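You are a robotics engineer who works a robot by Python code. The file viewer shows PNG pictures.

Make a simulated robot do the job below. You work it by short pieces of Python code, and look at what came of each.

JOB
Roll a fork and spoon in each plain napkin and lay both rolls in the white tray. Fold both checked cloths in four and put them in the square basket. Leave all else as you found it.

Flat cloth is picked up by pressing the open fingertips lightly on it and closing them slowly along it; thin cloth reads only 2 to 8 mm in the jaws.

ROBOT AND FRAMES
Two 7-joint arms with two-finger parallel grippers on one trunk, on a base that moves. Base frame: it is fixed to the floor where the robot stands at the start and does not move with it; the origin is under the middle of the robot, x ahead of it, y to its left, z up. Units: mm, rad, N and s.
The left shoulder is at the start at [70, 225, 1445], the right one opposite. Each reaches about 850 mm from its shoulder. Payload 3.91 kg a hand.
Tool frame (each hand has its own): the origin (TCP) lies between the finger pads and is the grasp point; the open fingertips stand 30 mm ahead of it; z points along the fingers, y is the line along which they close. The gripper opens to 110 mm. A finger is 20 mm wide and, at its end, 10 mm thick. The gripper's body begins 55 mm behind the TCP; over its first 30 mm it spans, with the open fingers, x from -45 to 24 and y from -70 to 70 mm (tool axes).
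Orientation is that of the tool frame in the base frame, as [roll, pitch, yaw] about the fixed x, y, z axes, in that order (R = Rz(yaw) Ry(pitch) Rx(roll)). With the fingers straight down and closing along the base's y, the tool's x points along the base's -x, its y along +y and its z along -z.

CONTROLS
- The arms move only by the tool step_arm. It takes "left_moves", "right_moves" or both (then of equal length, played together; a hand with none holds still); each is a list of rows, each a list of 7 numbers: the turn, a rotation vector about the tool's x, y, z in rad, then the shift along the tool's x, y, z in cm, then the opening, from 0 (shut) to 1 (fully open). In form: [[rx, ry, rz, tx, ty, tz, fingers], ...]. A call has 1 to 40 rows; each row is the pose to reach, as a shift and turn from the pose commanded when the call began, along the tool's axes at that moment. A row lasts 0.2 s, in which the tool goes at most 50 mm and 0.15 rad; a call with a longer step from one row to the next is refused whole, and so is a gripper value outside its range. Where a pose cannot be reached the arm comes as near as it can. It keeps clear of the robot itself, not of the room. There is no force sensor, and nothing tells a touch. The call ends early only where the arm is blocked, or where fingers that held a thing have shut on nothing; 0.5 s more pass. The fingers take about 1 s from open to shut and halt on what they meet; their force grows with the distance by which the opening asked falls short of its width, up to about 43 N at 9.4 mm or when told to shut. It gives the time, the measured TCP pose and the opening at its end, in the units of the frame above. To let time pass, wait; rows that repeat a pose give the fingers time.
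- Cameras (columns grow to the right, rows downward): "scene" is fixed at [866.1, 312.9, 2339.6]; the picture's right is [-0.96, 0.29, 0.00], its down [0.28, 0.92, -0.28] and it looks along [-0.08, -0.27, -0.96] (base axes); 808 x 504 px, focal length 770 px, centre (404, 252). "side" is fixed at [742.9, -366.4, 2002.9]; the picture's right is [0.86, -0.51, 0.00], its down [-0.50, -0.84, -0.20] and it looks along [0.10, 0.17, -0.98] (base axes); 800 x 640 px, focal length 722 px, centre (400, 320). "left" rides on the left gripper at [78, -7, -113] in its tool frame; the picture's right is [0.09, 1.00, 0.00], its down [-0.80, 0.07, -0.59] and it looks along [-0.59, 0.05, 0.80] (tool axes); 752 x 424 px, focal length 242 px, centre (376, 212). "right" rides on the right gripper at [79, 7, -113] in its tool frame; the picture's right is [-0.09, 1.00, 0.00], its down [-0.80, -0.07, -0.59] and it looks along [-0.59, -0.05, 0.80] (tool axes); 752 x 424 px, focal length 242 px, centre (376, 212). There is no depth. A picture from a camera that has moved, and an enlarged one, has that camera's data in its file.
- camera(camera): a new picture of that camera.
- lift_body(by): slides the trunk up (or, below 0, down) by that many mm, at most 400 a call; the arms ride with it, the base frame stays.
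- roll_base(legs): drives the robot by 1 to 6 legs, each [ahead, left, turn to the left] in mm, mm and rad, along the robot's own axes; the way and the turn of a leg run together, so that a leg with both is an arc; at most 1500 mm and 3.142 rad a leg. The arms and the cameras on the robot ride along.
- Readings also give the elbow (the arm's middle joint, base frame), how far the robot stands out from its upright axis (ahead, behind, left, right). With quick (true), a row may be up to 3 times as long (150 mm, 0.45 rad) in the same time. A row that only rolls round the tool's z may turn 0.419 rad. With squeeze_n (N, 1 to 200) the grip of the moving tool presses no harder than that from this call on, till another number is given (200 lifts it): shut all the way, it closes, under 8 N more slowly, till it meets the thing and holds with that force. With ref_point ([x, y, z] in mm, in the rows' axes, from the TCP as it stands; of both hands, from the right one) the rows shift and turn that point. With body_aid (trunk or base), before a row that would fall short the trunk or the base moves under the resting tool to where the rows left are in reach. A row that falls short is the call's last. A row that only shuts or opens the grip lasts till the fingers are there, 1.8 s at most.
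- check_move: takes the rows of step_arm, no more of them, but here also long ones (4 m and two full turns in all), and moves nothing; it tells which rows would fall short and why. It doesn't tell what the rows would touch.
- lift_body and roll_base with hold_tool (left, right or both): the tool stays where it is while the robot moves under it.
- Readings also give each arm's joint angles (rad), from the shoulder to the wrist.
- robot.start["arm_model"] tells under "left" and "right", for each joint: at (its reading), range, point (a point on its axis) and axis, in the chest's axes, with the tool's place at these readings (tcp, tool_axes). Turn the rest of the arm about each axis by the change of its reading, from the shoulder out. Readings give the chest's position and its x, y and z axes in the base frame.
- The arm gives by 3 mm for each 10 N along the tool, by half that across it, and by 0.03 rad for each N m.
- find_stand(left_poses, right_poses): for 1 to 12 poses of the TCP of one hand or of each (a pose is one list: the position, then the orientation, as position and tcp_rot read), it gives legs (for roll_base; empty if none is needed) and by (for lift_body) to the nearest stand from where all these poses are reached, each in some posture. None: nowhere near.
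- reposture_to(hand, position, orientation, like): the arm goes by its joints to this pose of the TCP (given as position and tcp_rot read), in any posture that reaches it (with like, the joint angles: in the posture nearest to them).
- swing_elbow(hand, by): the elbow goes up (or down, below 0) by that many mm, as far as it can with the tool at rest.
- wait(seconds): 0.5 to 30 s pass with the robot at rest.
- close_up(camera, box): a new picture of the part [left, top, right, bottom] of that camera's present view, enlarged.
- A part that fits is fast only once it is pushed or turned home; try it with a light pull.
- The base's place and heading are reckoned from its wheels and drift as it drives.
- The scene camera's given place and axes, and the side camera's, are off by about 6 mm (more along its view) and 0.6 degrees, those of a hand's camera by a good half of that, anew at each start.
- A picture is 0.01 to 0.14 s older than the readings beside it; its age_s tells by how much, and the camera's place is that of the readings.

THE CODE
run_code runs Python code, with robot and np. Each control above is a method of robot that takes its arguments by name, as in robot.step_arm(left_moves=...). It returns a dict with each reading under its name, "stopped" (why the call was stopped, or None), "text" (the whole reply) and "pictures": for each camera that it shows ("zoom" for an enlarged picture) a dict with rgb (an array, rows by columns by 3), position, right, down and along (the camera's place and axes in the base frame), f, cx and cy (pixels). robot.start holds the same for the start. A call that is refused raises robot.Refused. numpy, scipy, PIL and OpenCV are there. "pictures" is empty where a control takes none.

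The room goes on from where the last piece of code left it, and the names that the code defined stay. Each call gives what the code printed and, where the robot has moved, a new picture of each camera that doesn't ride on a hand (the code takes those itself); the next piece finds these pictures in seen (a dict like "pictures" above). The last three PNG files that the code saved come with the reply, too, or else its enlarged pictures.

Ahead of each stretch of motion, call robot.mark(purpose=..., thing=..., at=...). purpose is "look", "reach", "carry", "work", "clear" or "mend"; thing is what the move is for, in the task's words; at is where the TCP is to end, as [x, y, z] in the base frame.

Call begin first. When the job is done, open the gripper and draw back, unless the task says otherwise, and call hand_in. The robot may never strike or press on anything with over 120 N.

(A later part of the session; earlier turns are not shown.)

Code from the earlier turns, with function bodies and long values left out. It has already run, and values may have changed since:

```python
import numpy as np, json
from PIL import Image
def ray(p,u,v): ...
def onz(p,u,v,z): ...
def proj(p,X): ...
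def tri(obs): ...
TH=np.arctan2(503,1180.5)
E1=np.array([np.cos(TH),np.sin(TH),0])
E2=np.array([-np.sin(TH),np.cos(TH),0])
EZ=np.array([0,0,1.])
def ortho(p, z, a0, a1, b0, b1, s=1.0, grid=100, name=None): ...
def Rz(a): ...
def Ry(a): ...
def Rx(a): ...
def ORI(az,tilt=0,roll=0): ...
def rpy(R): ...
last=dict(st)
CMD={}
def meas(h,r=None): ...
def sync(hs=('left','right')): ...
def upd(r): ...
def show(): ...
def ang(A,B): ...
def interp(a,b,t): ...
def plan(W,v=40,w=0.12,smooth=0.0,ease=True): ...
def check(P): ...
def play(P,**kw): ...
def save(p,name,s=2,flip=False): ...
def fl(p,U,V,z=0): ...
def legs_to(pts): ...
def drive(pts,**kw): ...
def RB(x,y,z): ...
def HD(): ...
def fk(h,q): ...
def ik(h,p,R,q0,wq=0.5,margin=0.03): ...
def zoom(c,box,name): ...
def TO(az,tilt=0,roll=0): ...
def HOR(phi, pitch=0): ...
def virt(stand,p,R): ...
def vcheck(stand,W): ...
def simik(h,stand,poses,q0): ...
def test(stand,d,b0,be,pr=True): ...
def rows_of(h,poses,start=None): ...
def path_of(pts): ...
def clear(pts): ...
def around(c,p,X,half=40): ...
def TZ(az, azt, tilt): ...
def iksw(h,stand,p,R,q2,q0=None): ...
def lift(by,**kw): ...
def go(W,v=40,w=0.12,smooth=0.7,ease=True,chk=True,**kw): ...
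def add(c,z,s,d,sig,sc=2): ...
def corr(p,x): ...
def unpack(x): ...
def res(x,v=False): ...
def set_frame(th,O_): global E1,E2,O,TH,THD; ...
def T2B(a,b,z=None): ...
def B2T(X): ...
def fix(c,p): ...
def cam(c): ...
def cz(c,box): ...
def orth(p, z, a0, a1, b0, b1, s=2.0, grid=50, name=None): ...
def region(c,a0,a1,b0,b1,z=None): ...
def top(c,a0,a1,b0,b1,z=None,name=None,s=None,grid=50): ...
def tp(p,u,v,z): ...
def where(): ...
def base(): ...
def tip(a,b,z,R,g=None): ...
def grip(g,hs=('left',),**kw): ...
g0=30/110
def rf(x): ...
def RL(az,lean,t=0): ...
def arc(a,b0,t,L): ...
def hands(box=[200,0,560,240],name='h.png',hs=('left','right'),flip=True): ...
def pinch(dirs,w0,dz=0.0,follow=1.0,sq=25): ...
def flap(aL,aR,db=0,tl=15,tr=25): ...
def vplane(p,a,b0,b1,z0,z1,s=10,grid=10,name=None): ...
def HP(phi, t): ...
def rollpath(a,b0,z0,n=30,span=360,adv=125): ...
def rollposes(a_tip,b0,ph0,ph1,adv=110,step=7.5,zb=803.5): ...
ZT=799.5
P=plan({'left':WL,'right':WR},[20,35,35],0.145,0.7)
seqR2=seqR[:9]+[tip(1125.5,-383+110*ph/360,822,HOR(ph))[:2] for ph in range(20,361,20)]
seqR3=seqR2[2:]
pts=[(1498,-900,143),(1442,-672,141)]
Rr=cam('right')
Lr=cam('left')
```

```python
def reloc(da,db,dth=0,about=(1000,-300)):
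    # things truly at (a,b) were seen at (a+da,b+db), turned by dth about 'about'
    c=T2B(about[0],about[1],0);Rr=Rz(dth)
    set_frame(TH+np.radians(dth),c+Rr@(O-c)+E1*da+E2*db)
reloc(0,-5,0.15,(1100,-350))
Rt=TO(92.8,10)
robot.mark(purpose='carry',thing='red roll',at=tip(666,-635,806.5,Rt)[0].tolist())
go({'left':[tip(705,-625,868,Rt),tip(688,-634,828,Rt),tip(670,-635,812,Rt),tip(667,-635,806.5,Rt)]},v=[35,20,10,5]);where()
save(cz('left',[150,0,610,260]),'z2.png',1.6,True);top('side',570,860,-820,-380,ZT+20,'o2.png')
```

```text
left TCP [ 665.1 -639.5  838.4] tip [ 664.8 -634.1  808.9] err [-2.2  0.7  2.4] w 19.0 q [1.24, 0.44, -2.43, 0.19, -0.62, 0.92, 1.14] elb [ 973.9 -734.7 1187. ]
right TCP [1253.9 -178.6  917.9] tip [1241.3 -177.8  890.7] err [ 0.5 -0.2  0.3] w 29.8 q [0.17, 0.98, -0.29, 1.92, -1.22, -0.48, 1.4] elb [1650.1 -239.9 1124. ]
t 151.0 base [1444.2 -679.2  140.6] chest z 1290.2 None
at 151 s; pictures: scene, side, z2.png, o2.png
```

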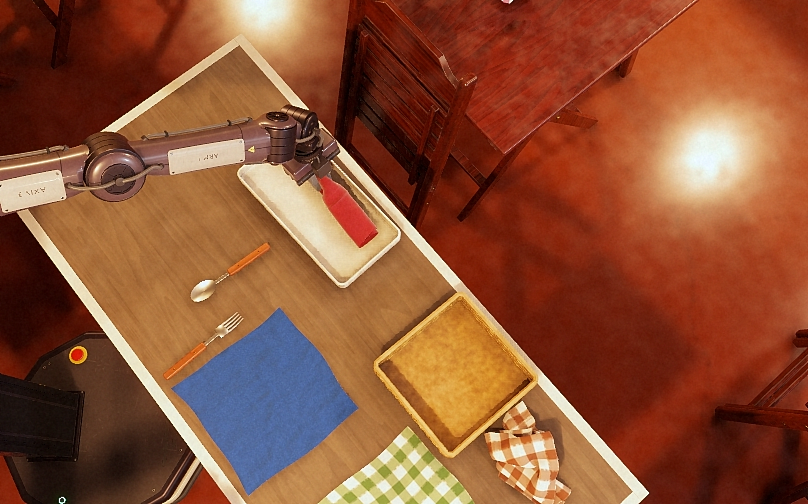

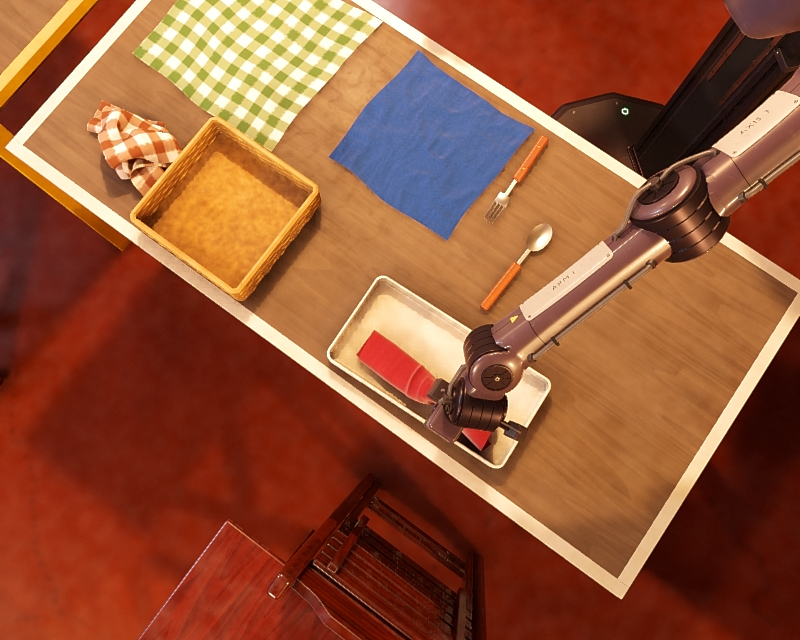

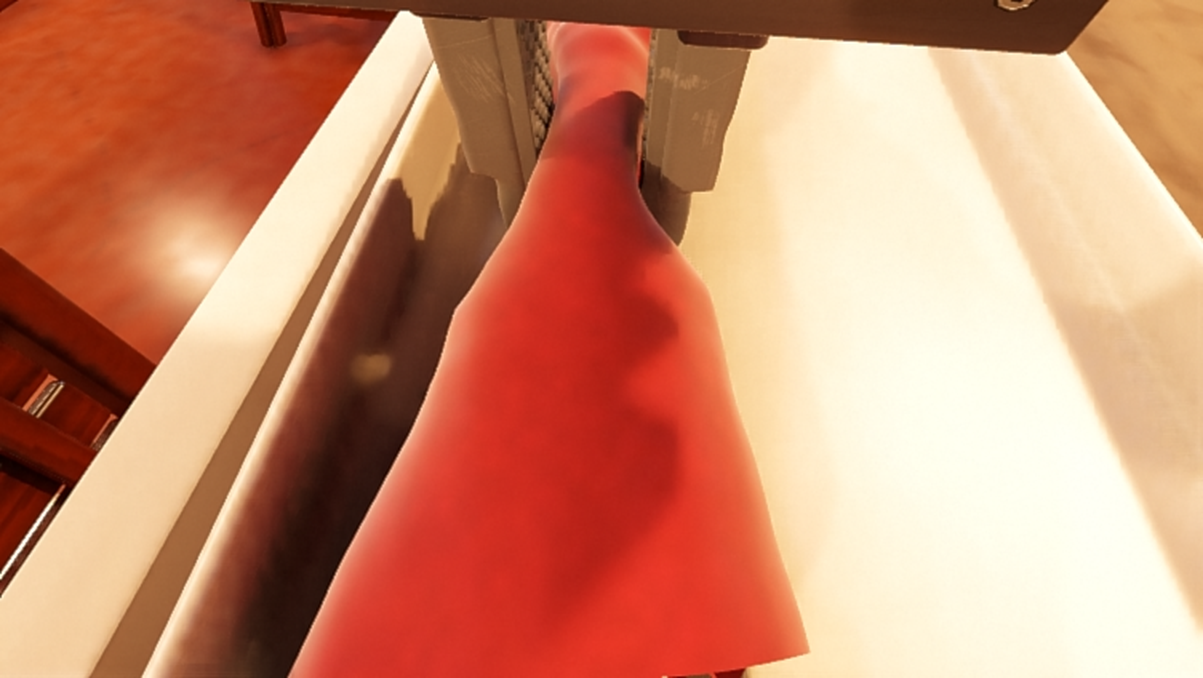

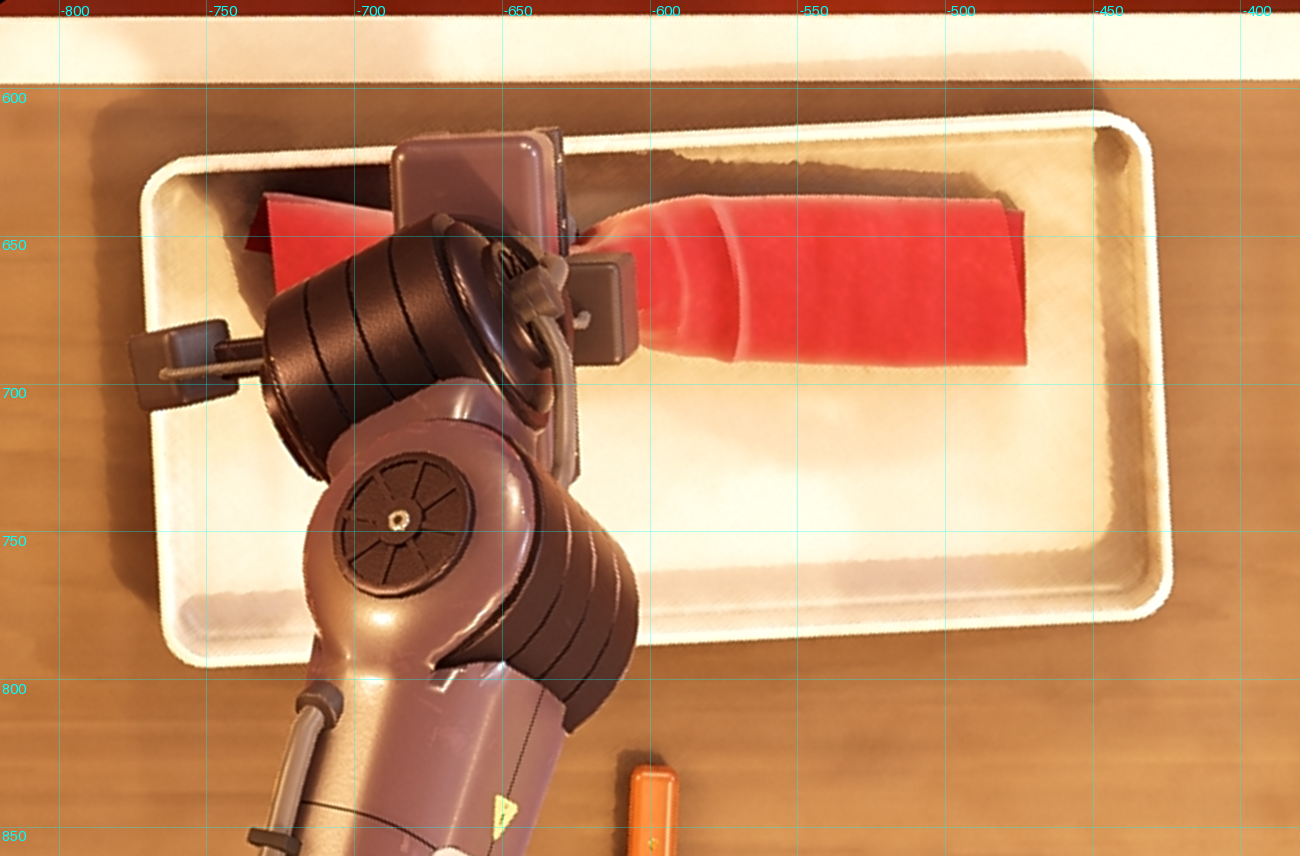

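```python
robot.mark(purpose='clear',thing='red roll',at=tip(675,-635,870,Rt)[0].tolist())
p,R=CMD['left'];play({'left':[(p+EZ*1.5,R,w/110) for w in(26,35,44,44)]})
go({'left':[tip(668,-636,835,Rt),tip(690,-635,875,Rt)]},v=[15,30])
robot.mark(purpose='reach',thing='spoon',at=tip(917,-599,803,TO(179,0))[0].tolist())
go({'left':[tip(800,-615,880,TO(135,5),0.32),tip(917,-599,835,TO(179,0),0.32)]},w=0.14);where()
orth(cam('left'),811,810,1030,-650,-480,4,20,'o1.png');top('side',570,860,-820,-380,ZT+20,'o2.png');top('side',880,1210,-540,-200,ZT+4,'o3.png')
```

```text
left TCP [ 917.2 -599.   865. ] tip [ 917.1 -598.9  835. ] err [0.2 0.  0. ] w 35.0 q [1.33, 0.92, -1.77, 1.65, -1.19, -0.18, 2.95] elb [ 955.9 -864.8 1237. ]
right TCP [1253.6 -178.7  917.9] tip [1240.9 -177.8  890.7] err [ 0.1 -0.3  0.3] w 29.8 q [0.17, 0.98, -0.28, 1.92, -1.23, -0.48, 1.4] elb [1649.1 -239.5 1122. ]
t 157.8 base [1444.2 -679.2  140.6] chest z 1287.7 None
at 158 s; pictures: scene, side, o1.png, o2.png, o3.png
```

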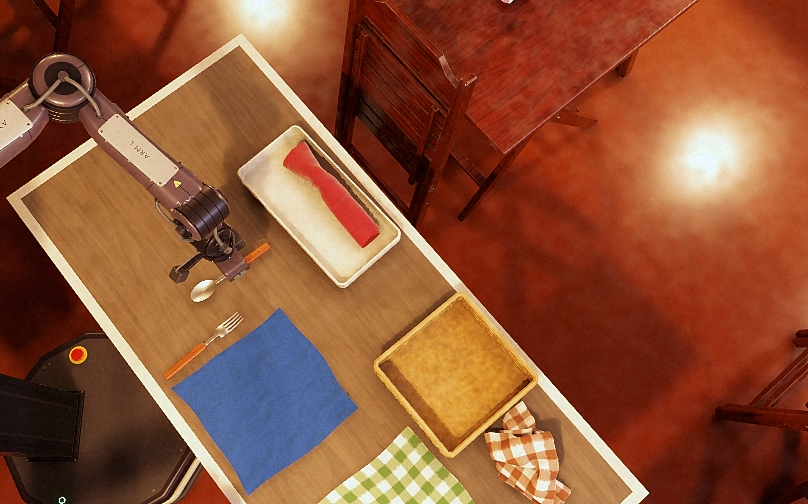

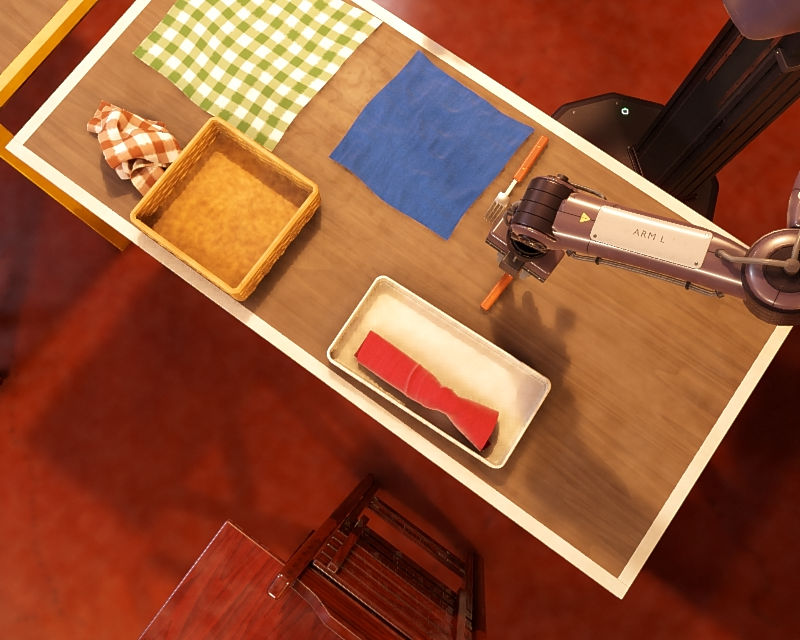

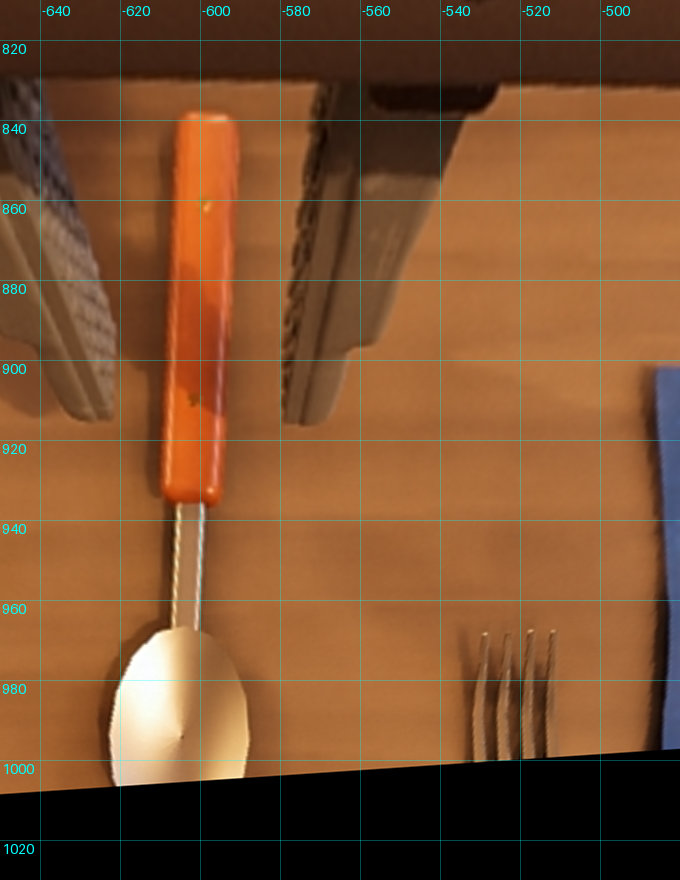

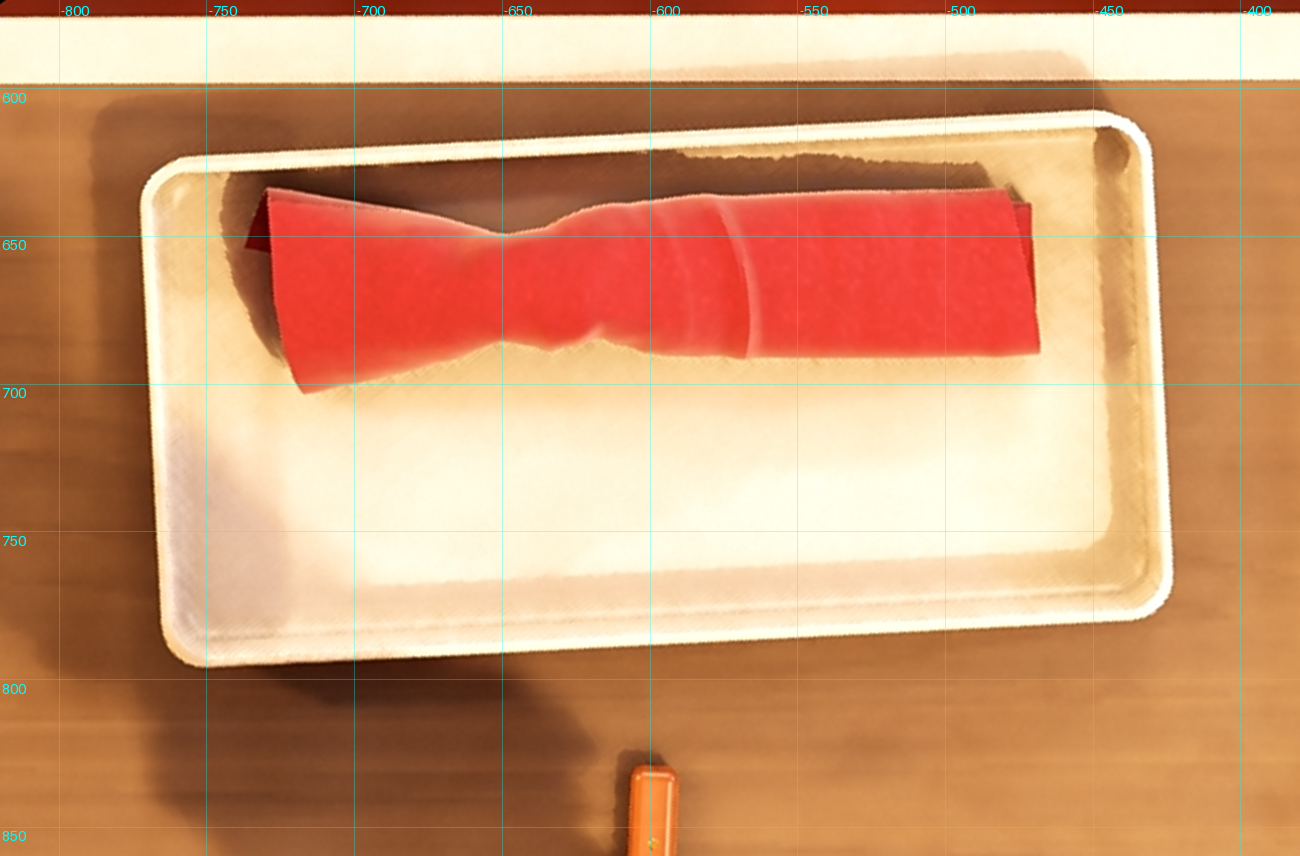

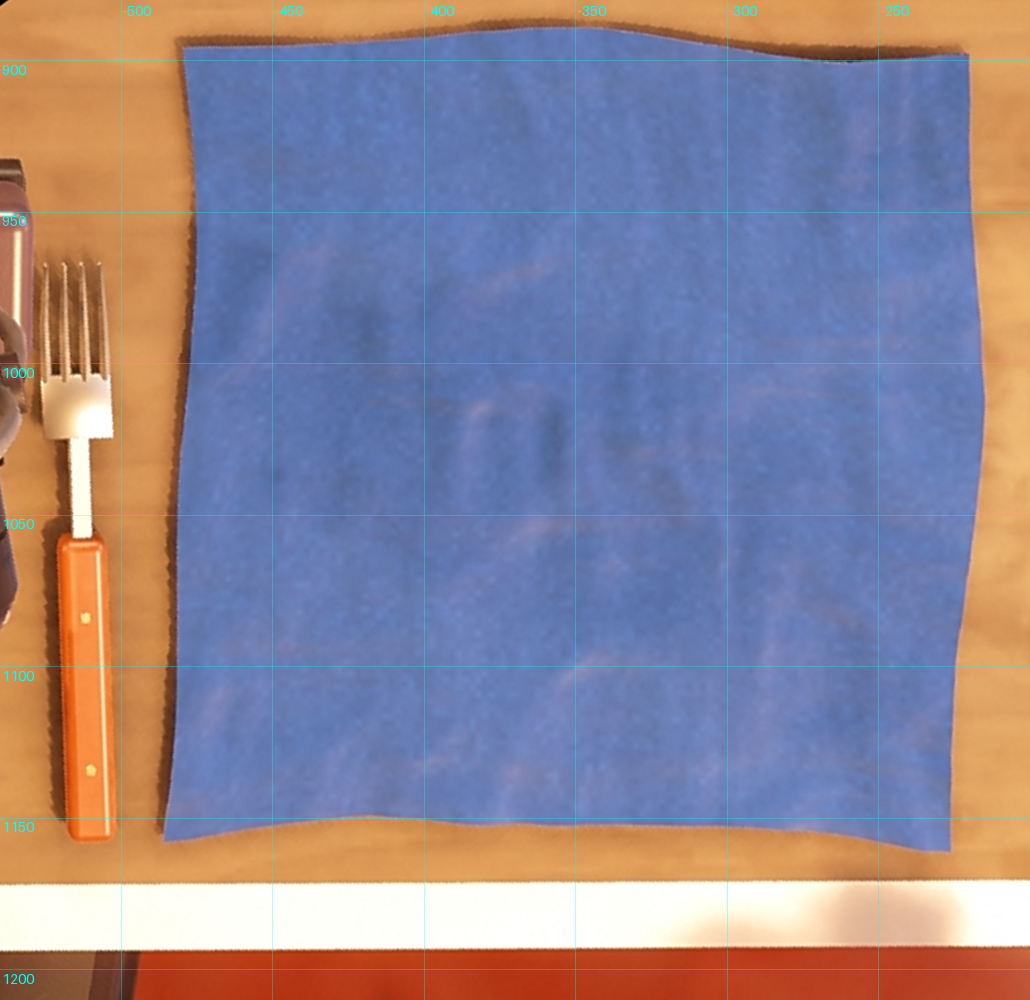

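```python
Rs=TO(177.4,0);R0_=TO(0,0);BC=-379
Wg=[tip(924,-601.9,802.5,Rs)]
Wc=[tip(928,-598,850,TO(170,0)),tip(1000,-490,860,TO(90,0)),tip(1065,BC,835,R0_),tip(1065,BC,805.5,R0_)]
Wf=[tip(1065,BC,845,R0_),tip(1068,-514,840,TO(1.8,0)),tip(1068,-514,802.5,TO(1.8,0)),tip(1068,-514,850,TO(1.8,0)),tip(1065,BC,850,R0_)]
r=check(plan({'left':Wg+Wc+Wf},40,0.14,0.5))
if 'every row' in r['text']:
    go({'left':Wg},v=14);grip(0.0,squeeze_n=30);where()
    robot.mark(purpose='carry',thing='spoon',at=Wc[-1][0].tolist())
    go({'left':Wc},v=[30,40,40,12],w=0.14);where()
    save(cz('left',[200,0,560,240]),'z1.png',1.5);top('side',880,1210,-540,-200,ZT+14,'o3.png')
```

```text
35 rows: every row is in reach
left TCP [ 924.4 -601.1  832.7] tip [ 924.3 -601.2  802.7] err [0.4 0.8 0.2] w 15.0 q [1.29, 0.89, -1.82, 1.61, -1.11, -0.2, 2.91] elb [ 956.  -857.2 1227. ]
right TCP [1253.7 -178.8  917.9] tip [1241.1 -177.9  890.7] err [ 0.3 -0.3  0.3] w 29.8 q [0.17, 0.98, -0.28, 1.92, -1.22, -0.48, 1.4] elb [1650.1 -239.9 1122. ]
t 160.4 base [1444.2 -679.2  140.6] chest z 1288.5 None
left TCP [1065.6 -377.8  835.2] tip [1065.6 -377.7  805.2] err [ 0.6  1.2 -0.3] w 15.0 q [1.5, 0.04, -2.16, 1.27, -0.97, 0.09, 0.39] elb [1016.7 -618.  1258. ]
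right TCP [1253.9 -178.1  917.7] tip [1241.3 -177.2  890.5] err [0.5 0.3 0.1] w 29.8 q [0.17, 0.98, -0.29, 1.92, -1.22, -0.48, 1.4] elb [1649.6 -240.8 1124. ]
t 166.2 base [1444.2 -679.2  140.6] chest z 1290.7 None
at 166 s; pictures: scene, side, z1.png, o3.png
```

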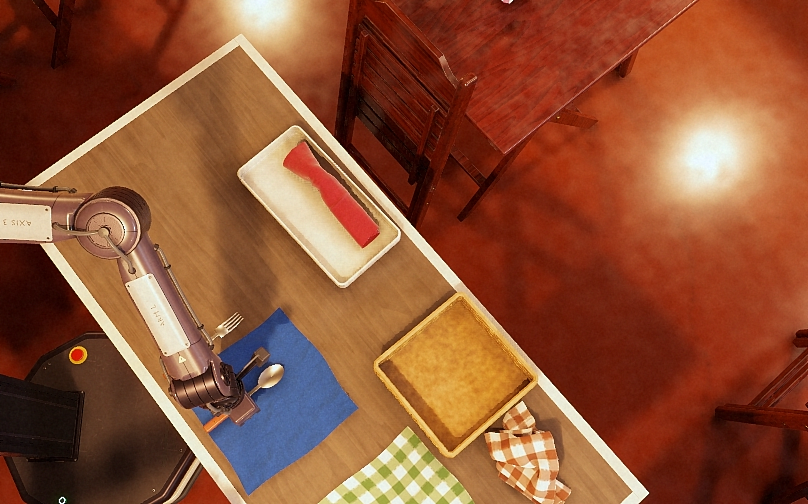

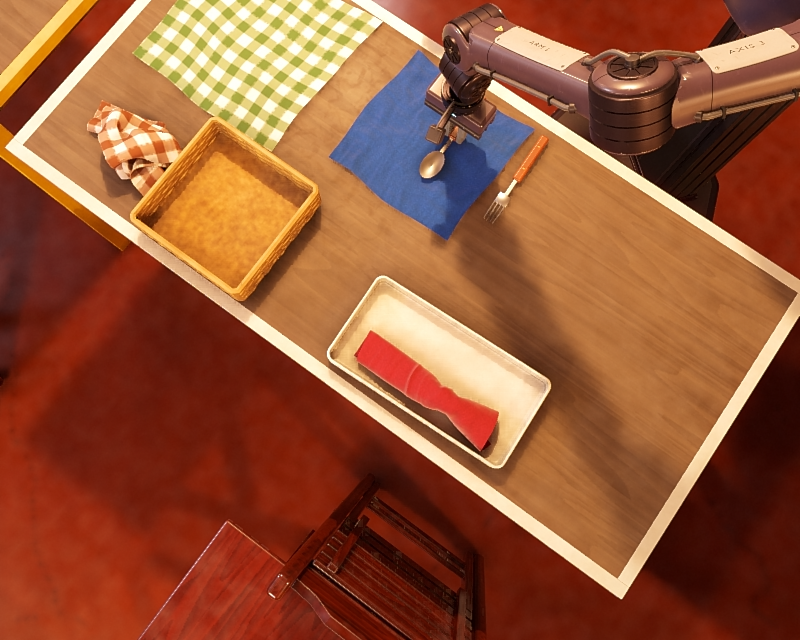

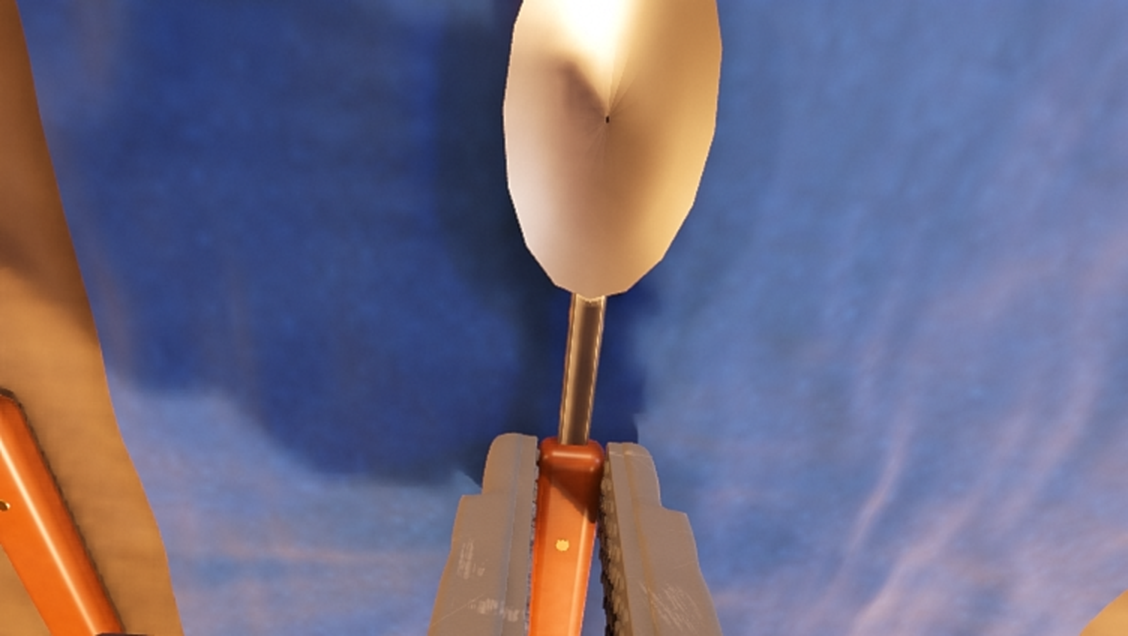

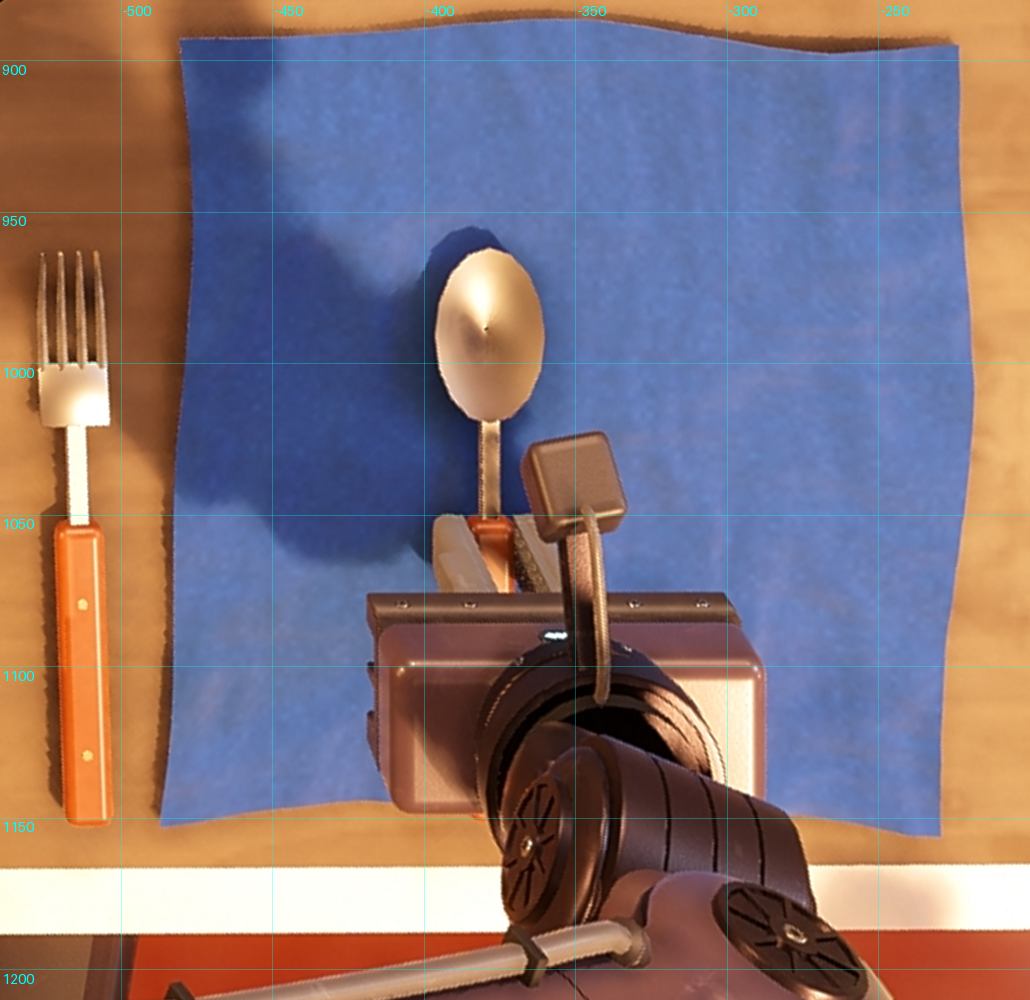

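```python
robot.mark(purpose='clear',thing='spoon',at=CMD['left'][0].tolist())
grip(0.29)
Rf=TO(2,0)
robot.mark(purpose='reach',thing='fork',at=tip(1067,-513.5,802.5,Rf)[0].tolist())
go({'left':[tip(1065,BC,838,R0_),tip(1067,-513.5,838,Rf,0.3),tip(1067,-513.5,824,Rf,0.3)]},v=[25,40,15]);where()
orth(cam('left'),811.5,960,1170,-560,-350,4,20,'o1.png')
```

```text
left TCP [1067.8 -512.7  854.1] tip [1067.9 -512.6  824.1] err [0.8 0.8 0.1] w 32.0 q [1.57, 0.46, -2.17, 1.82, -0.98, -0.14, 0.47] elb [ 958.3 -725.5 1279. ]
right TCP [1254.  -178.1  917.7] tip [1241.4 -177.3  890.5] err [0.6 0.3 0.1] w 29.8 q [0.17, 0.98, -0.29, 1.92, -1.22, -0.48, 1.39] elb [1649.6 -240.8 1124. ]
t 169.0 base [1444.2 -679.2  140.6] chest z 1290.5 None
at 169 s; pictures: scene, side, o1.png
```

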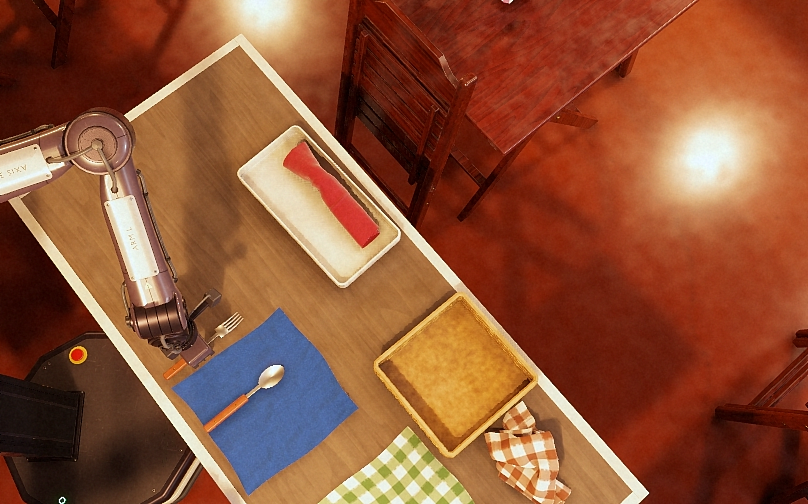

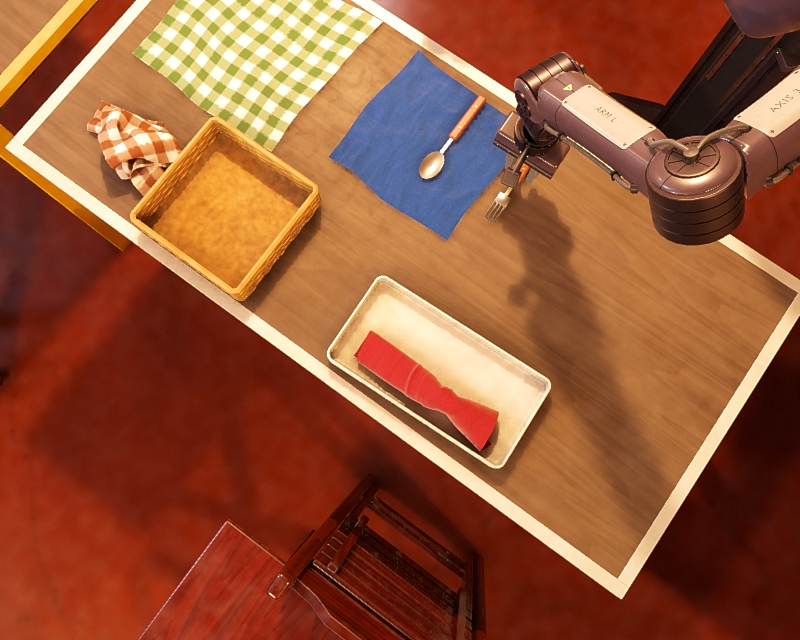

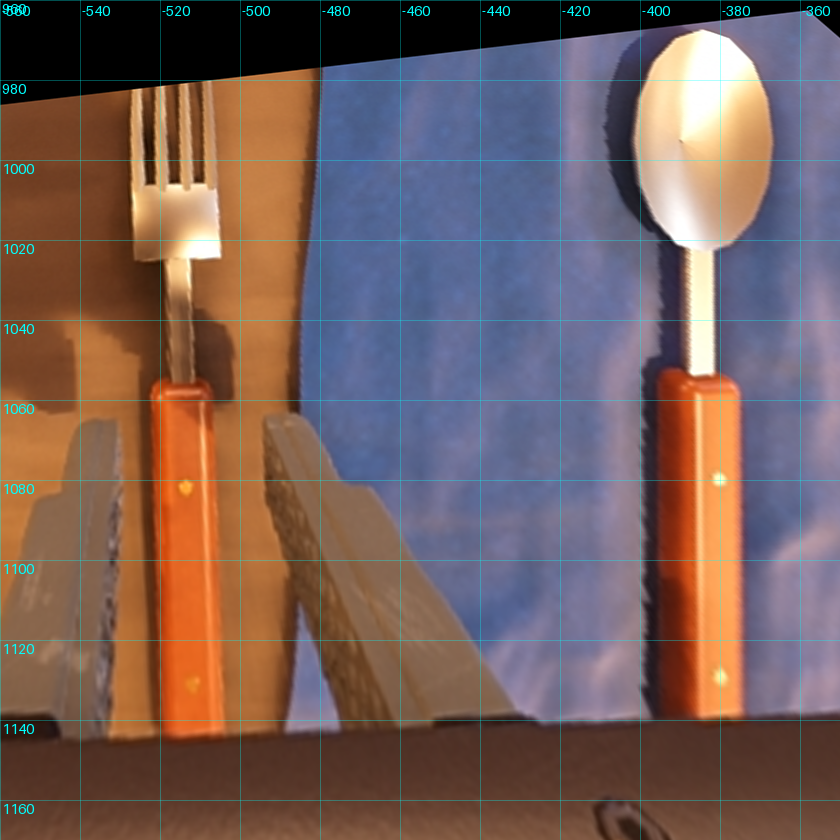

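```python
go({'left':[tip(1066,-515,802.5,Rf)]},v=12);grip(0.0);print(last['left_gripper_width'])
robot.mark(purpose='carry',thing='fork',at=tip(1065,BC,817,R0_)[0].tolist())
go({'left':[tip(1066,-512,845,Rf),tip(1065,BC,848,R0_),tip(1065,BC,826,R0_),tip(1065,BC,816.5,R0_)]},v=[25,35,15,6]);where()
save(cz('left',[200,0,560,240]),'z1.png',1.5)
```

```text
15.0
left TCP [1065.3 -378.6  847.2] tip [1065.3 -378.5  817.2] err [0.3 0.4 0.7] w 15.0 q [1.5, 0.07, -2.1, 1.29, -1.03, 0.07, 0.37] elb [1012.  -623.5 1259. ]
right TCP [1254.1 -178.1  917.6] tip [1241.4 -177.2  890.4] err [0.6 0.4 0. ] w 29.8 q [0.17, 0.98, -0.29, 1.92, -1.22, -0.48, 1.4] elb [1649.6 -240.8 1123. ]
t 175.3 base [1444.2 -679.2  140.6] chest z 1289.9 None
at 175 s; pictures: scene, side, z1.png
```

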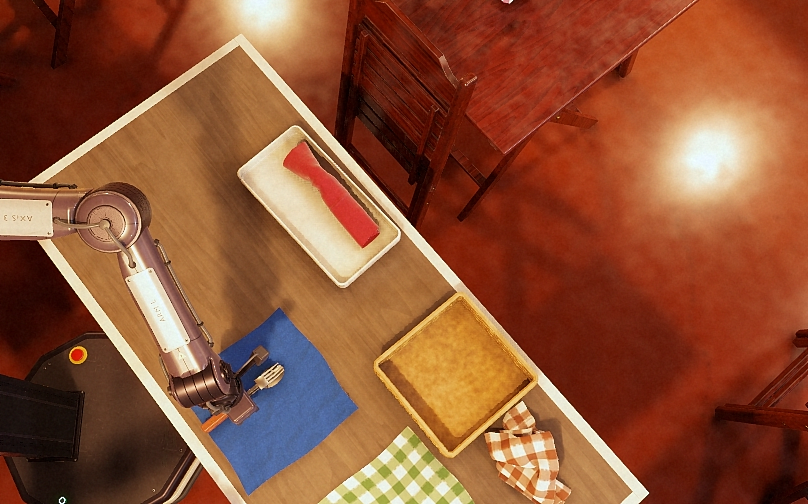

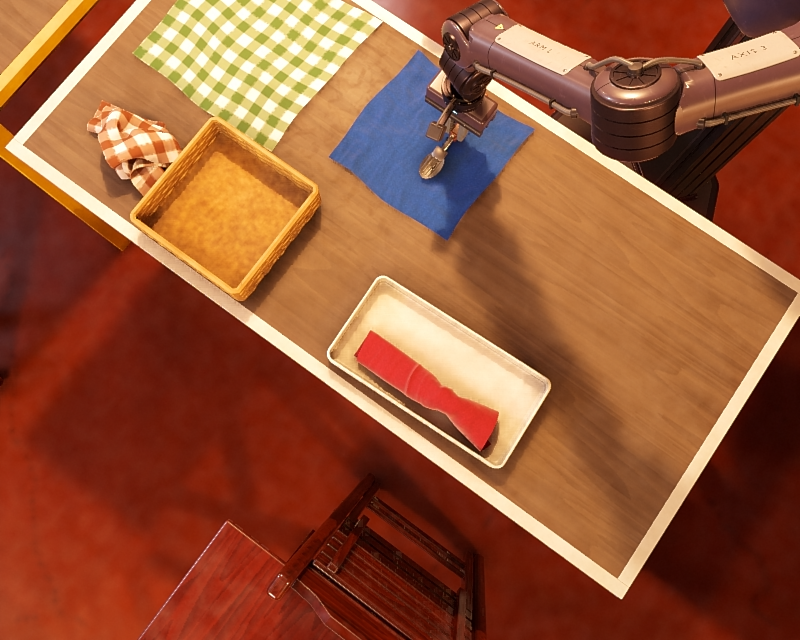

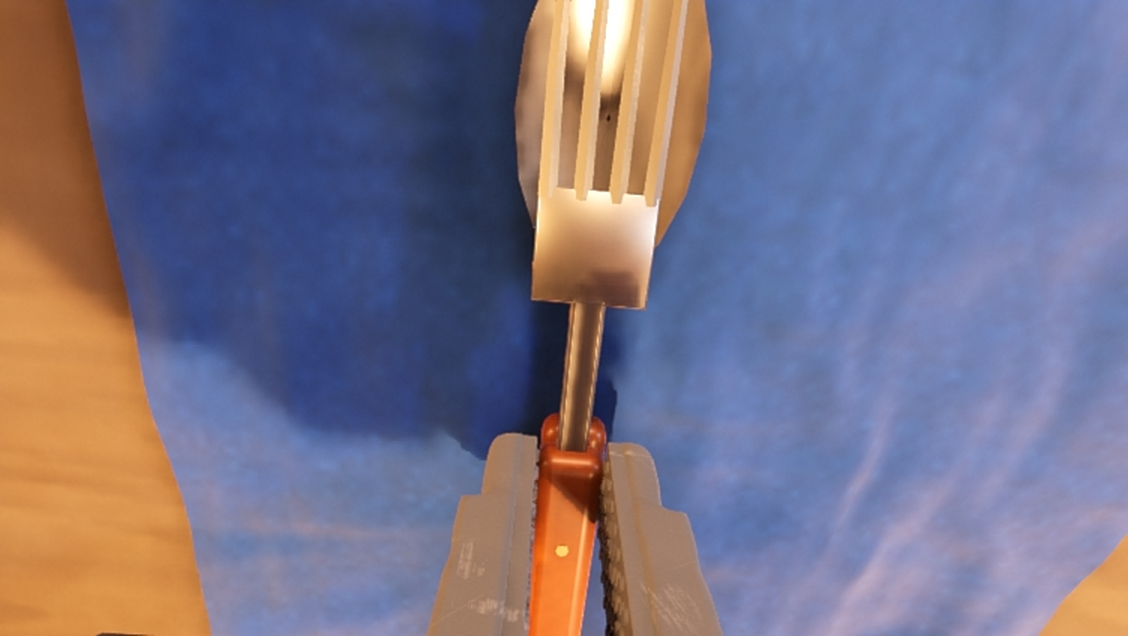

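```python
robot.mark(purpose='clear',thing='fork',at=CMD['left'][0].tolist())
grip(0.27)
def flap(aL,aR,db,azL,tl,tr,LL=25):
    R_=[(-951,812,0),(-938,838,0),(-912,853,.25),(-885,852,.55),(-868,841,.8),(-860,831,1),(-859,819,1)]
    L_=[(-943,810,0),(-932,835,0),(-912,848,.25),(-888,848,.55),(-873,839,.8),(-865,829,1),(-860,815,1)]
    return {'left':[tip(aL,b+db,z,RL(azL,LL*l,tl)) for b,z,l in L_],'right':[tip(aR,b+db,z,RL(180,30*l,tr)) for b,z,l in R_]}
ok=None
for tl,tr,LL in((-10,15,25),(-15,20,22),(-20,25,20),(-25,25,15)):
    WL=[tip(1065,BC,862,R0_,g0),tip(925,-457,845,TO(0,tl),g0),tip(917,-457,814,TO(0,tl),g0)]
    WR=[tip(1225,-230,885,HP(186,25),g0),tip(1130,-464,850,TO(180,tr),g0),tip(1122,-464,816,TO(180,tr),g0)]
    F=flap(917,1122,503,0,tl,tr,LL)
    r=check(plan({'left':WL+F['left'],'right':WR+F['right']},30,0.135,0.5))
    if 'every row' in r['text']:ok=(tl,tr,LL);break
print(ok)
if ok:
    robot.mark(purpose='reach',thing='blue napkin',at=WL[-1][0].tolist())
    go({'left':WL,'right':WR},v=[30,40,20],w=0.135,smooth=0.5);where()
    ps=hands()
    A=orth(ps['left'],804,860,1000,-540,-380,4,20);B=orth(ps['right'],804,1060,1200,-540,-360,4,20)
    M=Image.new('RGB',(1360,560));M.paste(A,(0,0));M.paste(B,(640,0));M.save('o1.png')
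```

```text
19 rows: left hand would fall short: row 17, 18, 19 (row 17: the arm can't take that pose from this posture; short by 15.0 mm and 0.087 rad; the last pose is in reach with the trunk moved by -50.0 mm; with body_aid the robot looks for a place from which the rows are in reach)
19 rows: left hand would fall short: row 17, 18, 19 (row 17: the arm can't take that pose from this posture; short by 6.0 mm and 0.035 rad; another posture of the arm reaches the last pose; with body_aid the robot looks for a place from which the rows are in reach)
19 rows: left hand would fall short: row 18 (row 18: the arm can't take that pose from this posture; short by 20.0 mm and 0.087 rad; another posture of the arm reaches the last pose; with body_aid the robot looks for a place from which the rows are in reach)
19 rows: left hand would fall short: row 18 (row 18: the arm would meet the robot's body; short by 5.0 mm and 0.017 rad; another posture of the arm reaches the last pose; with body_aid the robot looks for a place from which the rows are in reach)
None
at 176 s; pictures: scene, side
```

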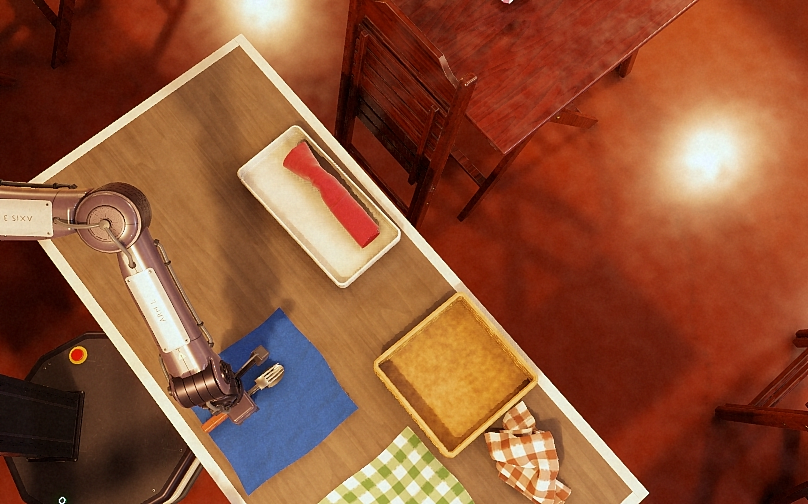

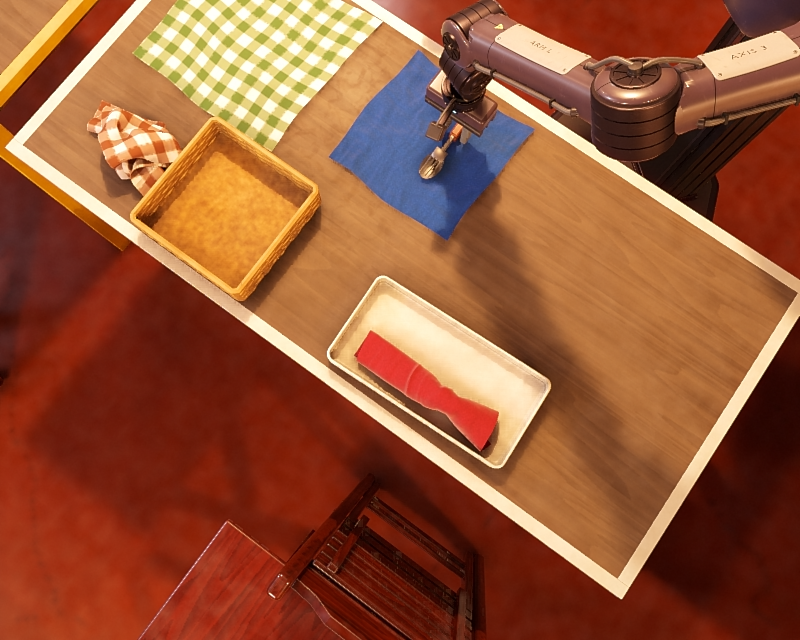

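```python
ok=None
for tl,tr,LL in((-15,15,14),(-15,20,10),(-12,20,5),(-15,25,0)):
    WL=[tip(1065,BC,862,R0_,g0),tip(925,-457,845,TO(0,tl),g0),tip(917,-457,814,TO(0,tl),g0)]
    WR=[tip(1225,-230,885,HP(186,25),g0),tip(1130,-464,850,TO(180,tr),g0),tip(1122,-464,816,TO(180,tr),g0)]
    F=flap(917,1122,503,0,tl,tr,LL);ext={'left':[tip(917,-337,822,RL(0,LL,tl)),tip(925,-320,850,RL(0,LL/2,tl))],'right':[None,None]}
    r=check(plan({'left':WL+F['left']+ext['left'],'right':WR+F['right']+ext['right']},22,0.135,0.5))
    if 'every row' in r['text']:ok=(tl,tr,LL);break
print(ok)
if ok:
    robot.mark(purpose='reach',thing='blue napkin',at=WL[-1][0].tolist())
    go({'left':WL,'right':WR},v=[30,40,20],w=0.135,smooth=0.5);where()
    ps=hands()
    A=orth(ps['left'],804,860,1000,-540,-380,4,20);B=orth(ps['right'],804,1060,1200,-540,-360,4,20)
    M=Image.new('RGB',(1360,560));M.paste(A,(0,0));M.paste(B,(640,0));M.save('o1.png')
```

```text
27 rows: left hand would fall short: row 24, 25, 26, 27 (row 24: joint 3 at its end (1 is at the shoulder); short by 18.0 mm and 0.017 rad; another posture of the arm reaches the last pose; with body_aid the robot looks for a place from which the rows are in reach)
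27 rows: left hand would fall short: row 25 (row 25: joint 3 at its end (1 is at the shoulder); short by 18.0 mm and 0.0 rad; another posture of the arm reaches the last pose; with body_aid the robot looks for a place from which the rows are in reach)
27 rows: every row is in reach
(-12, 20, 5)
left TCP [ 923.3 -456.6  844.1] tip [ 917.2 -456.6  814.7] err [0.1 0.4 0.8] w 30.0 q [1.52, 0.36, -2.14, 1.35, -1.01, -0.14, 0.14] elb [ 968.4 -698.2 1263. ]
right TCP [1133.3 -462.7  844.3] tip [1123.1 -462.7  816.1] err [1.1 1.3 0.1] w 29.8 q [0.61, 0.4, -1.21, 1.79, -1.13, -0.99, 1.71] elb [1464.5 -276.9 1062. ]
t 179.5 base [1444.2 -679.2  140.6] chest z 1289.8 None
at 179 s; pictures: scene, side, h.png, o1.png
```

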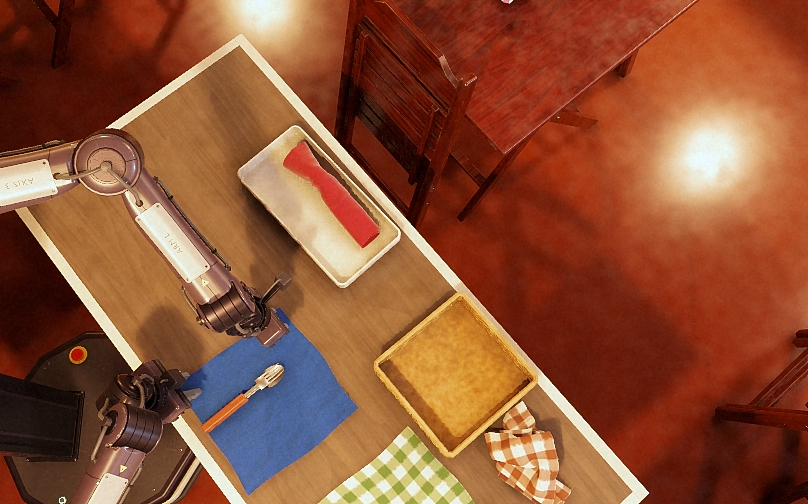

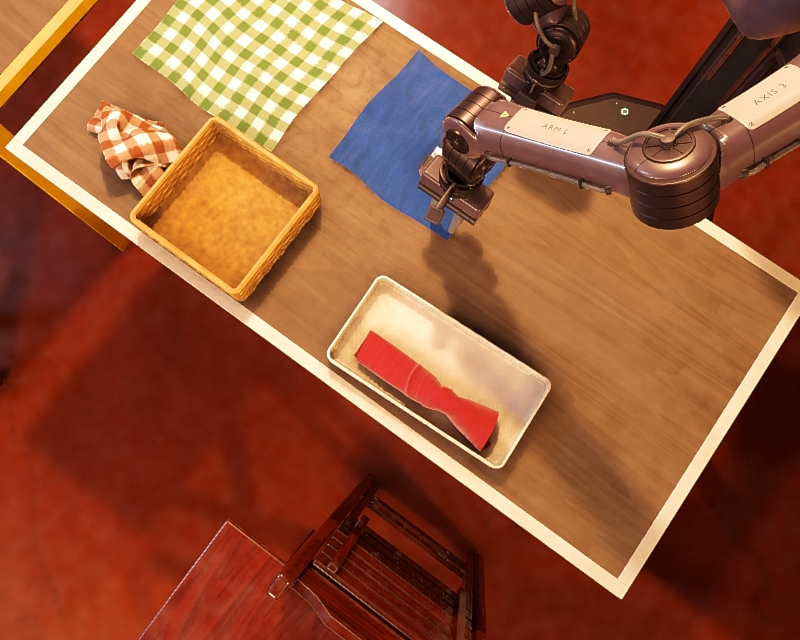

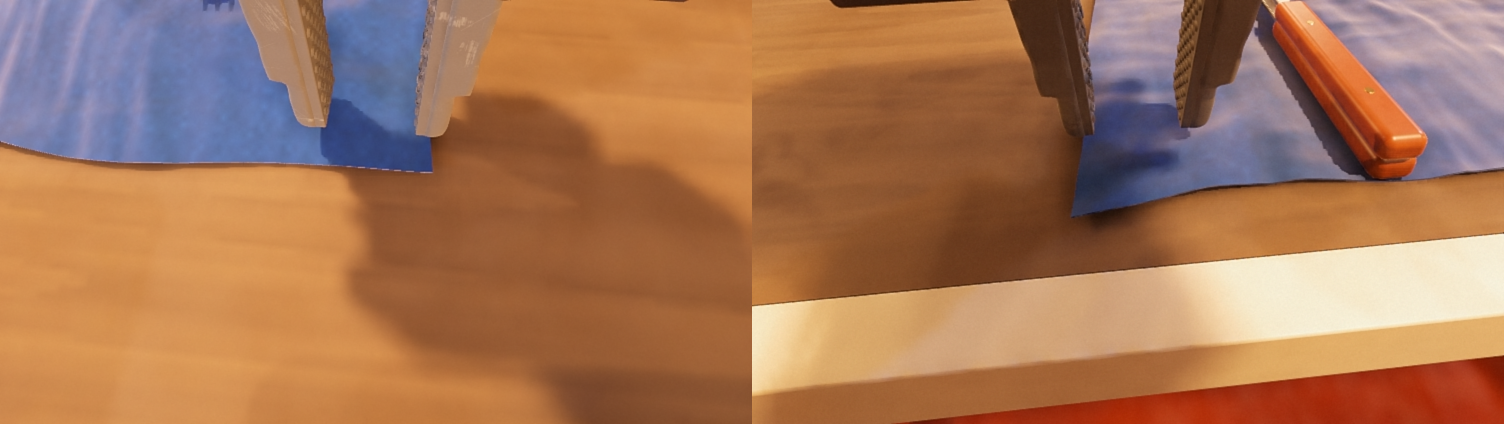

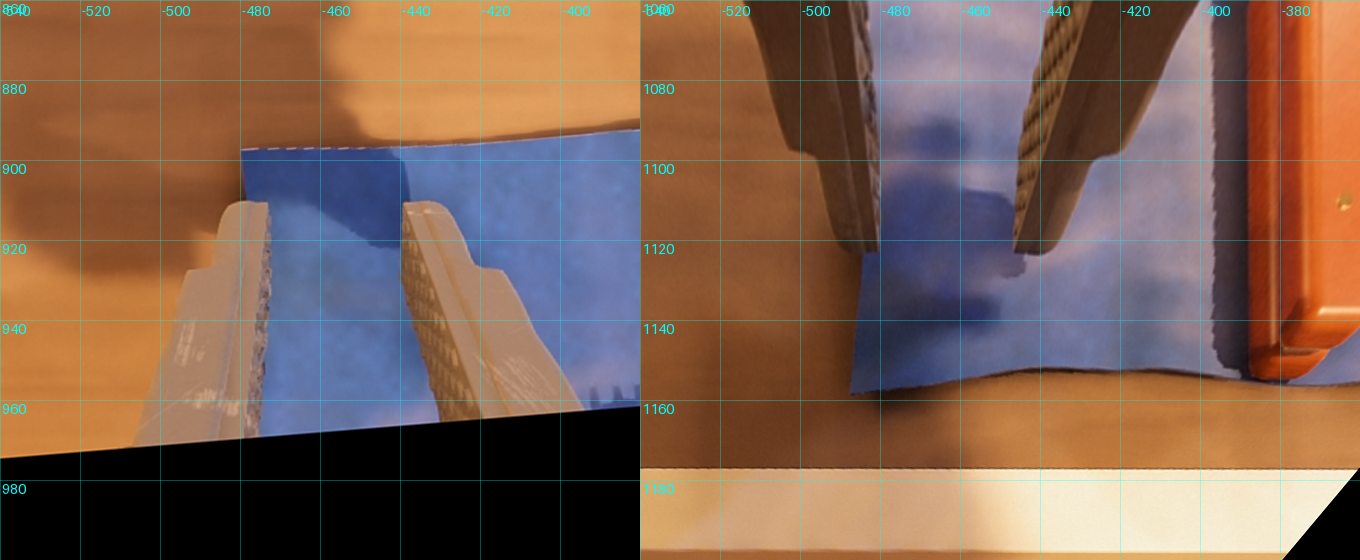

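```python
tl,tr,LL=ok
go({'left':[tip(917,-458,800,TO(0,tl))],'right':[tip(1121,-466.3,802,TO(180,tr))]},v=6);where()
robot.mark(purpose='work',thing='blue napkin',at=CMD['left'][0].tolist())
pinch({'left':E2,'right':E2},30);where()
ps=hands([280,90,480,203])
```

```text
left TCP [ 923.8 -457.3  832.3] tip [ 917.6 -457.3  802.9] err [0.6 0.7 3. ] w 30.0 q [1.49, 0.35, -2.15, 1.32, -0.99, -0.14, 0.13] elb [ 971. -695. 1255.]
right TCP [1132.2 -465.   832.9] tip [1121.9 -465.   804.7] err [1.  1.3 2.7] w 29.8 q [0.61, 0.4, -1.24, 1.76, -1.04, -0.98, 1.65] elb [1465.4 -277.3 1061. ]
t 180.5 base [1444.2 -679.2  140.6] chest z 1290.1 None
left TCP [ 924.  -445.2  832.4] tip [ 917.7 -445.3  803.1] err [0.8 0.3 3.1] w 2.0 q [1.48, 0.3, -2.14, 1.26, -1.0, -0.13, 0.13] elb [ 976.3 -683.1 1253. ]
right TCP [1131.7 -454.3  833. ] tip [1121.2 -454.3  804.9] err [ 0.5 -0.5  2.8] w 2.0 q [0.61, 0.43, -1.23, 1.77, -1.03, -0.96, 1.63] elb [1470.1 -271.7 1064. ]
t 183.6 base [1444.2 -679.2  140.6] chest z 1289.8 None
at 184 s; pictures: scene, side, h.png
```

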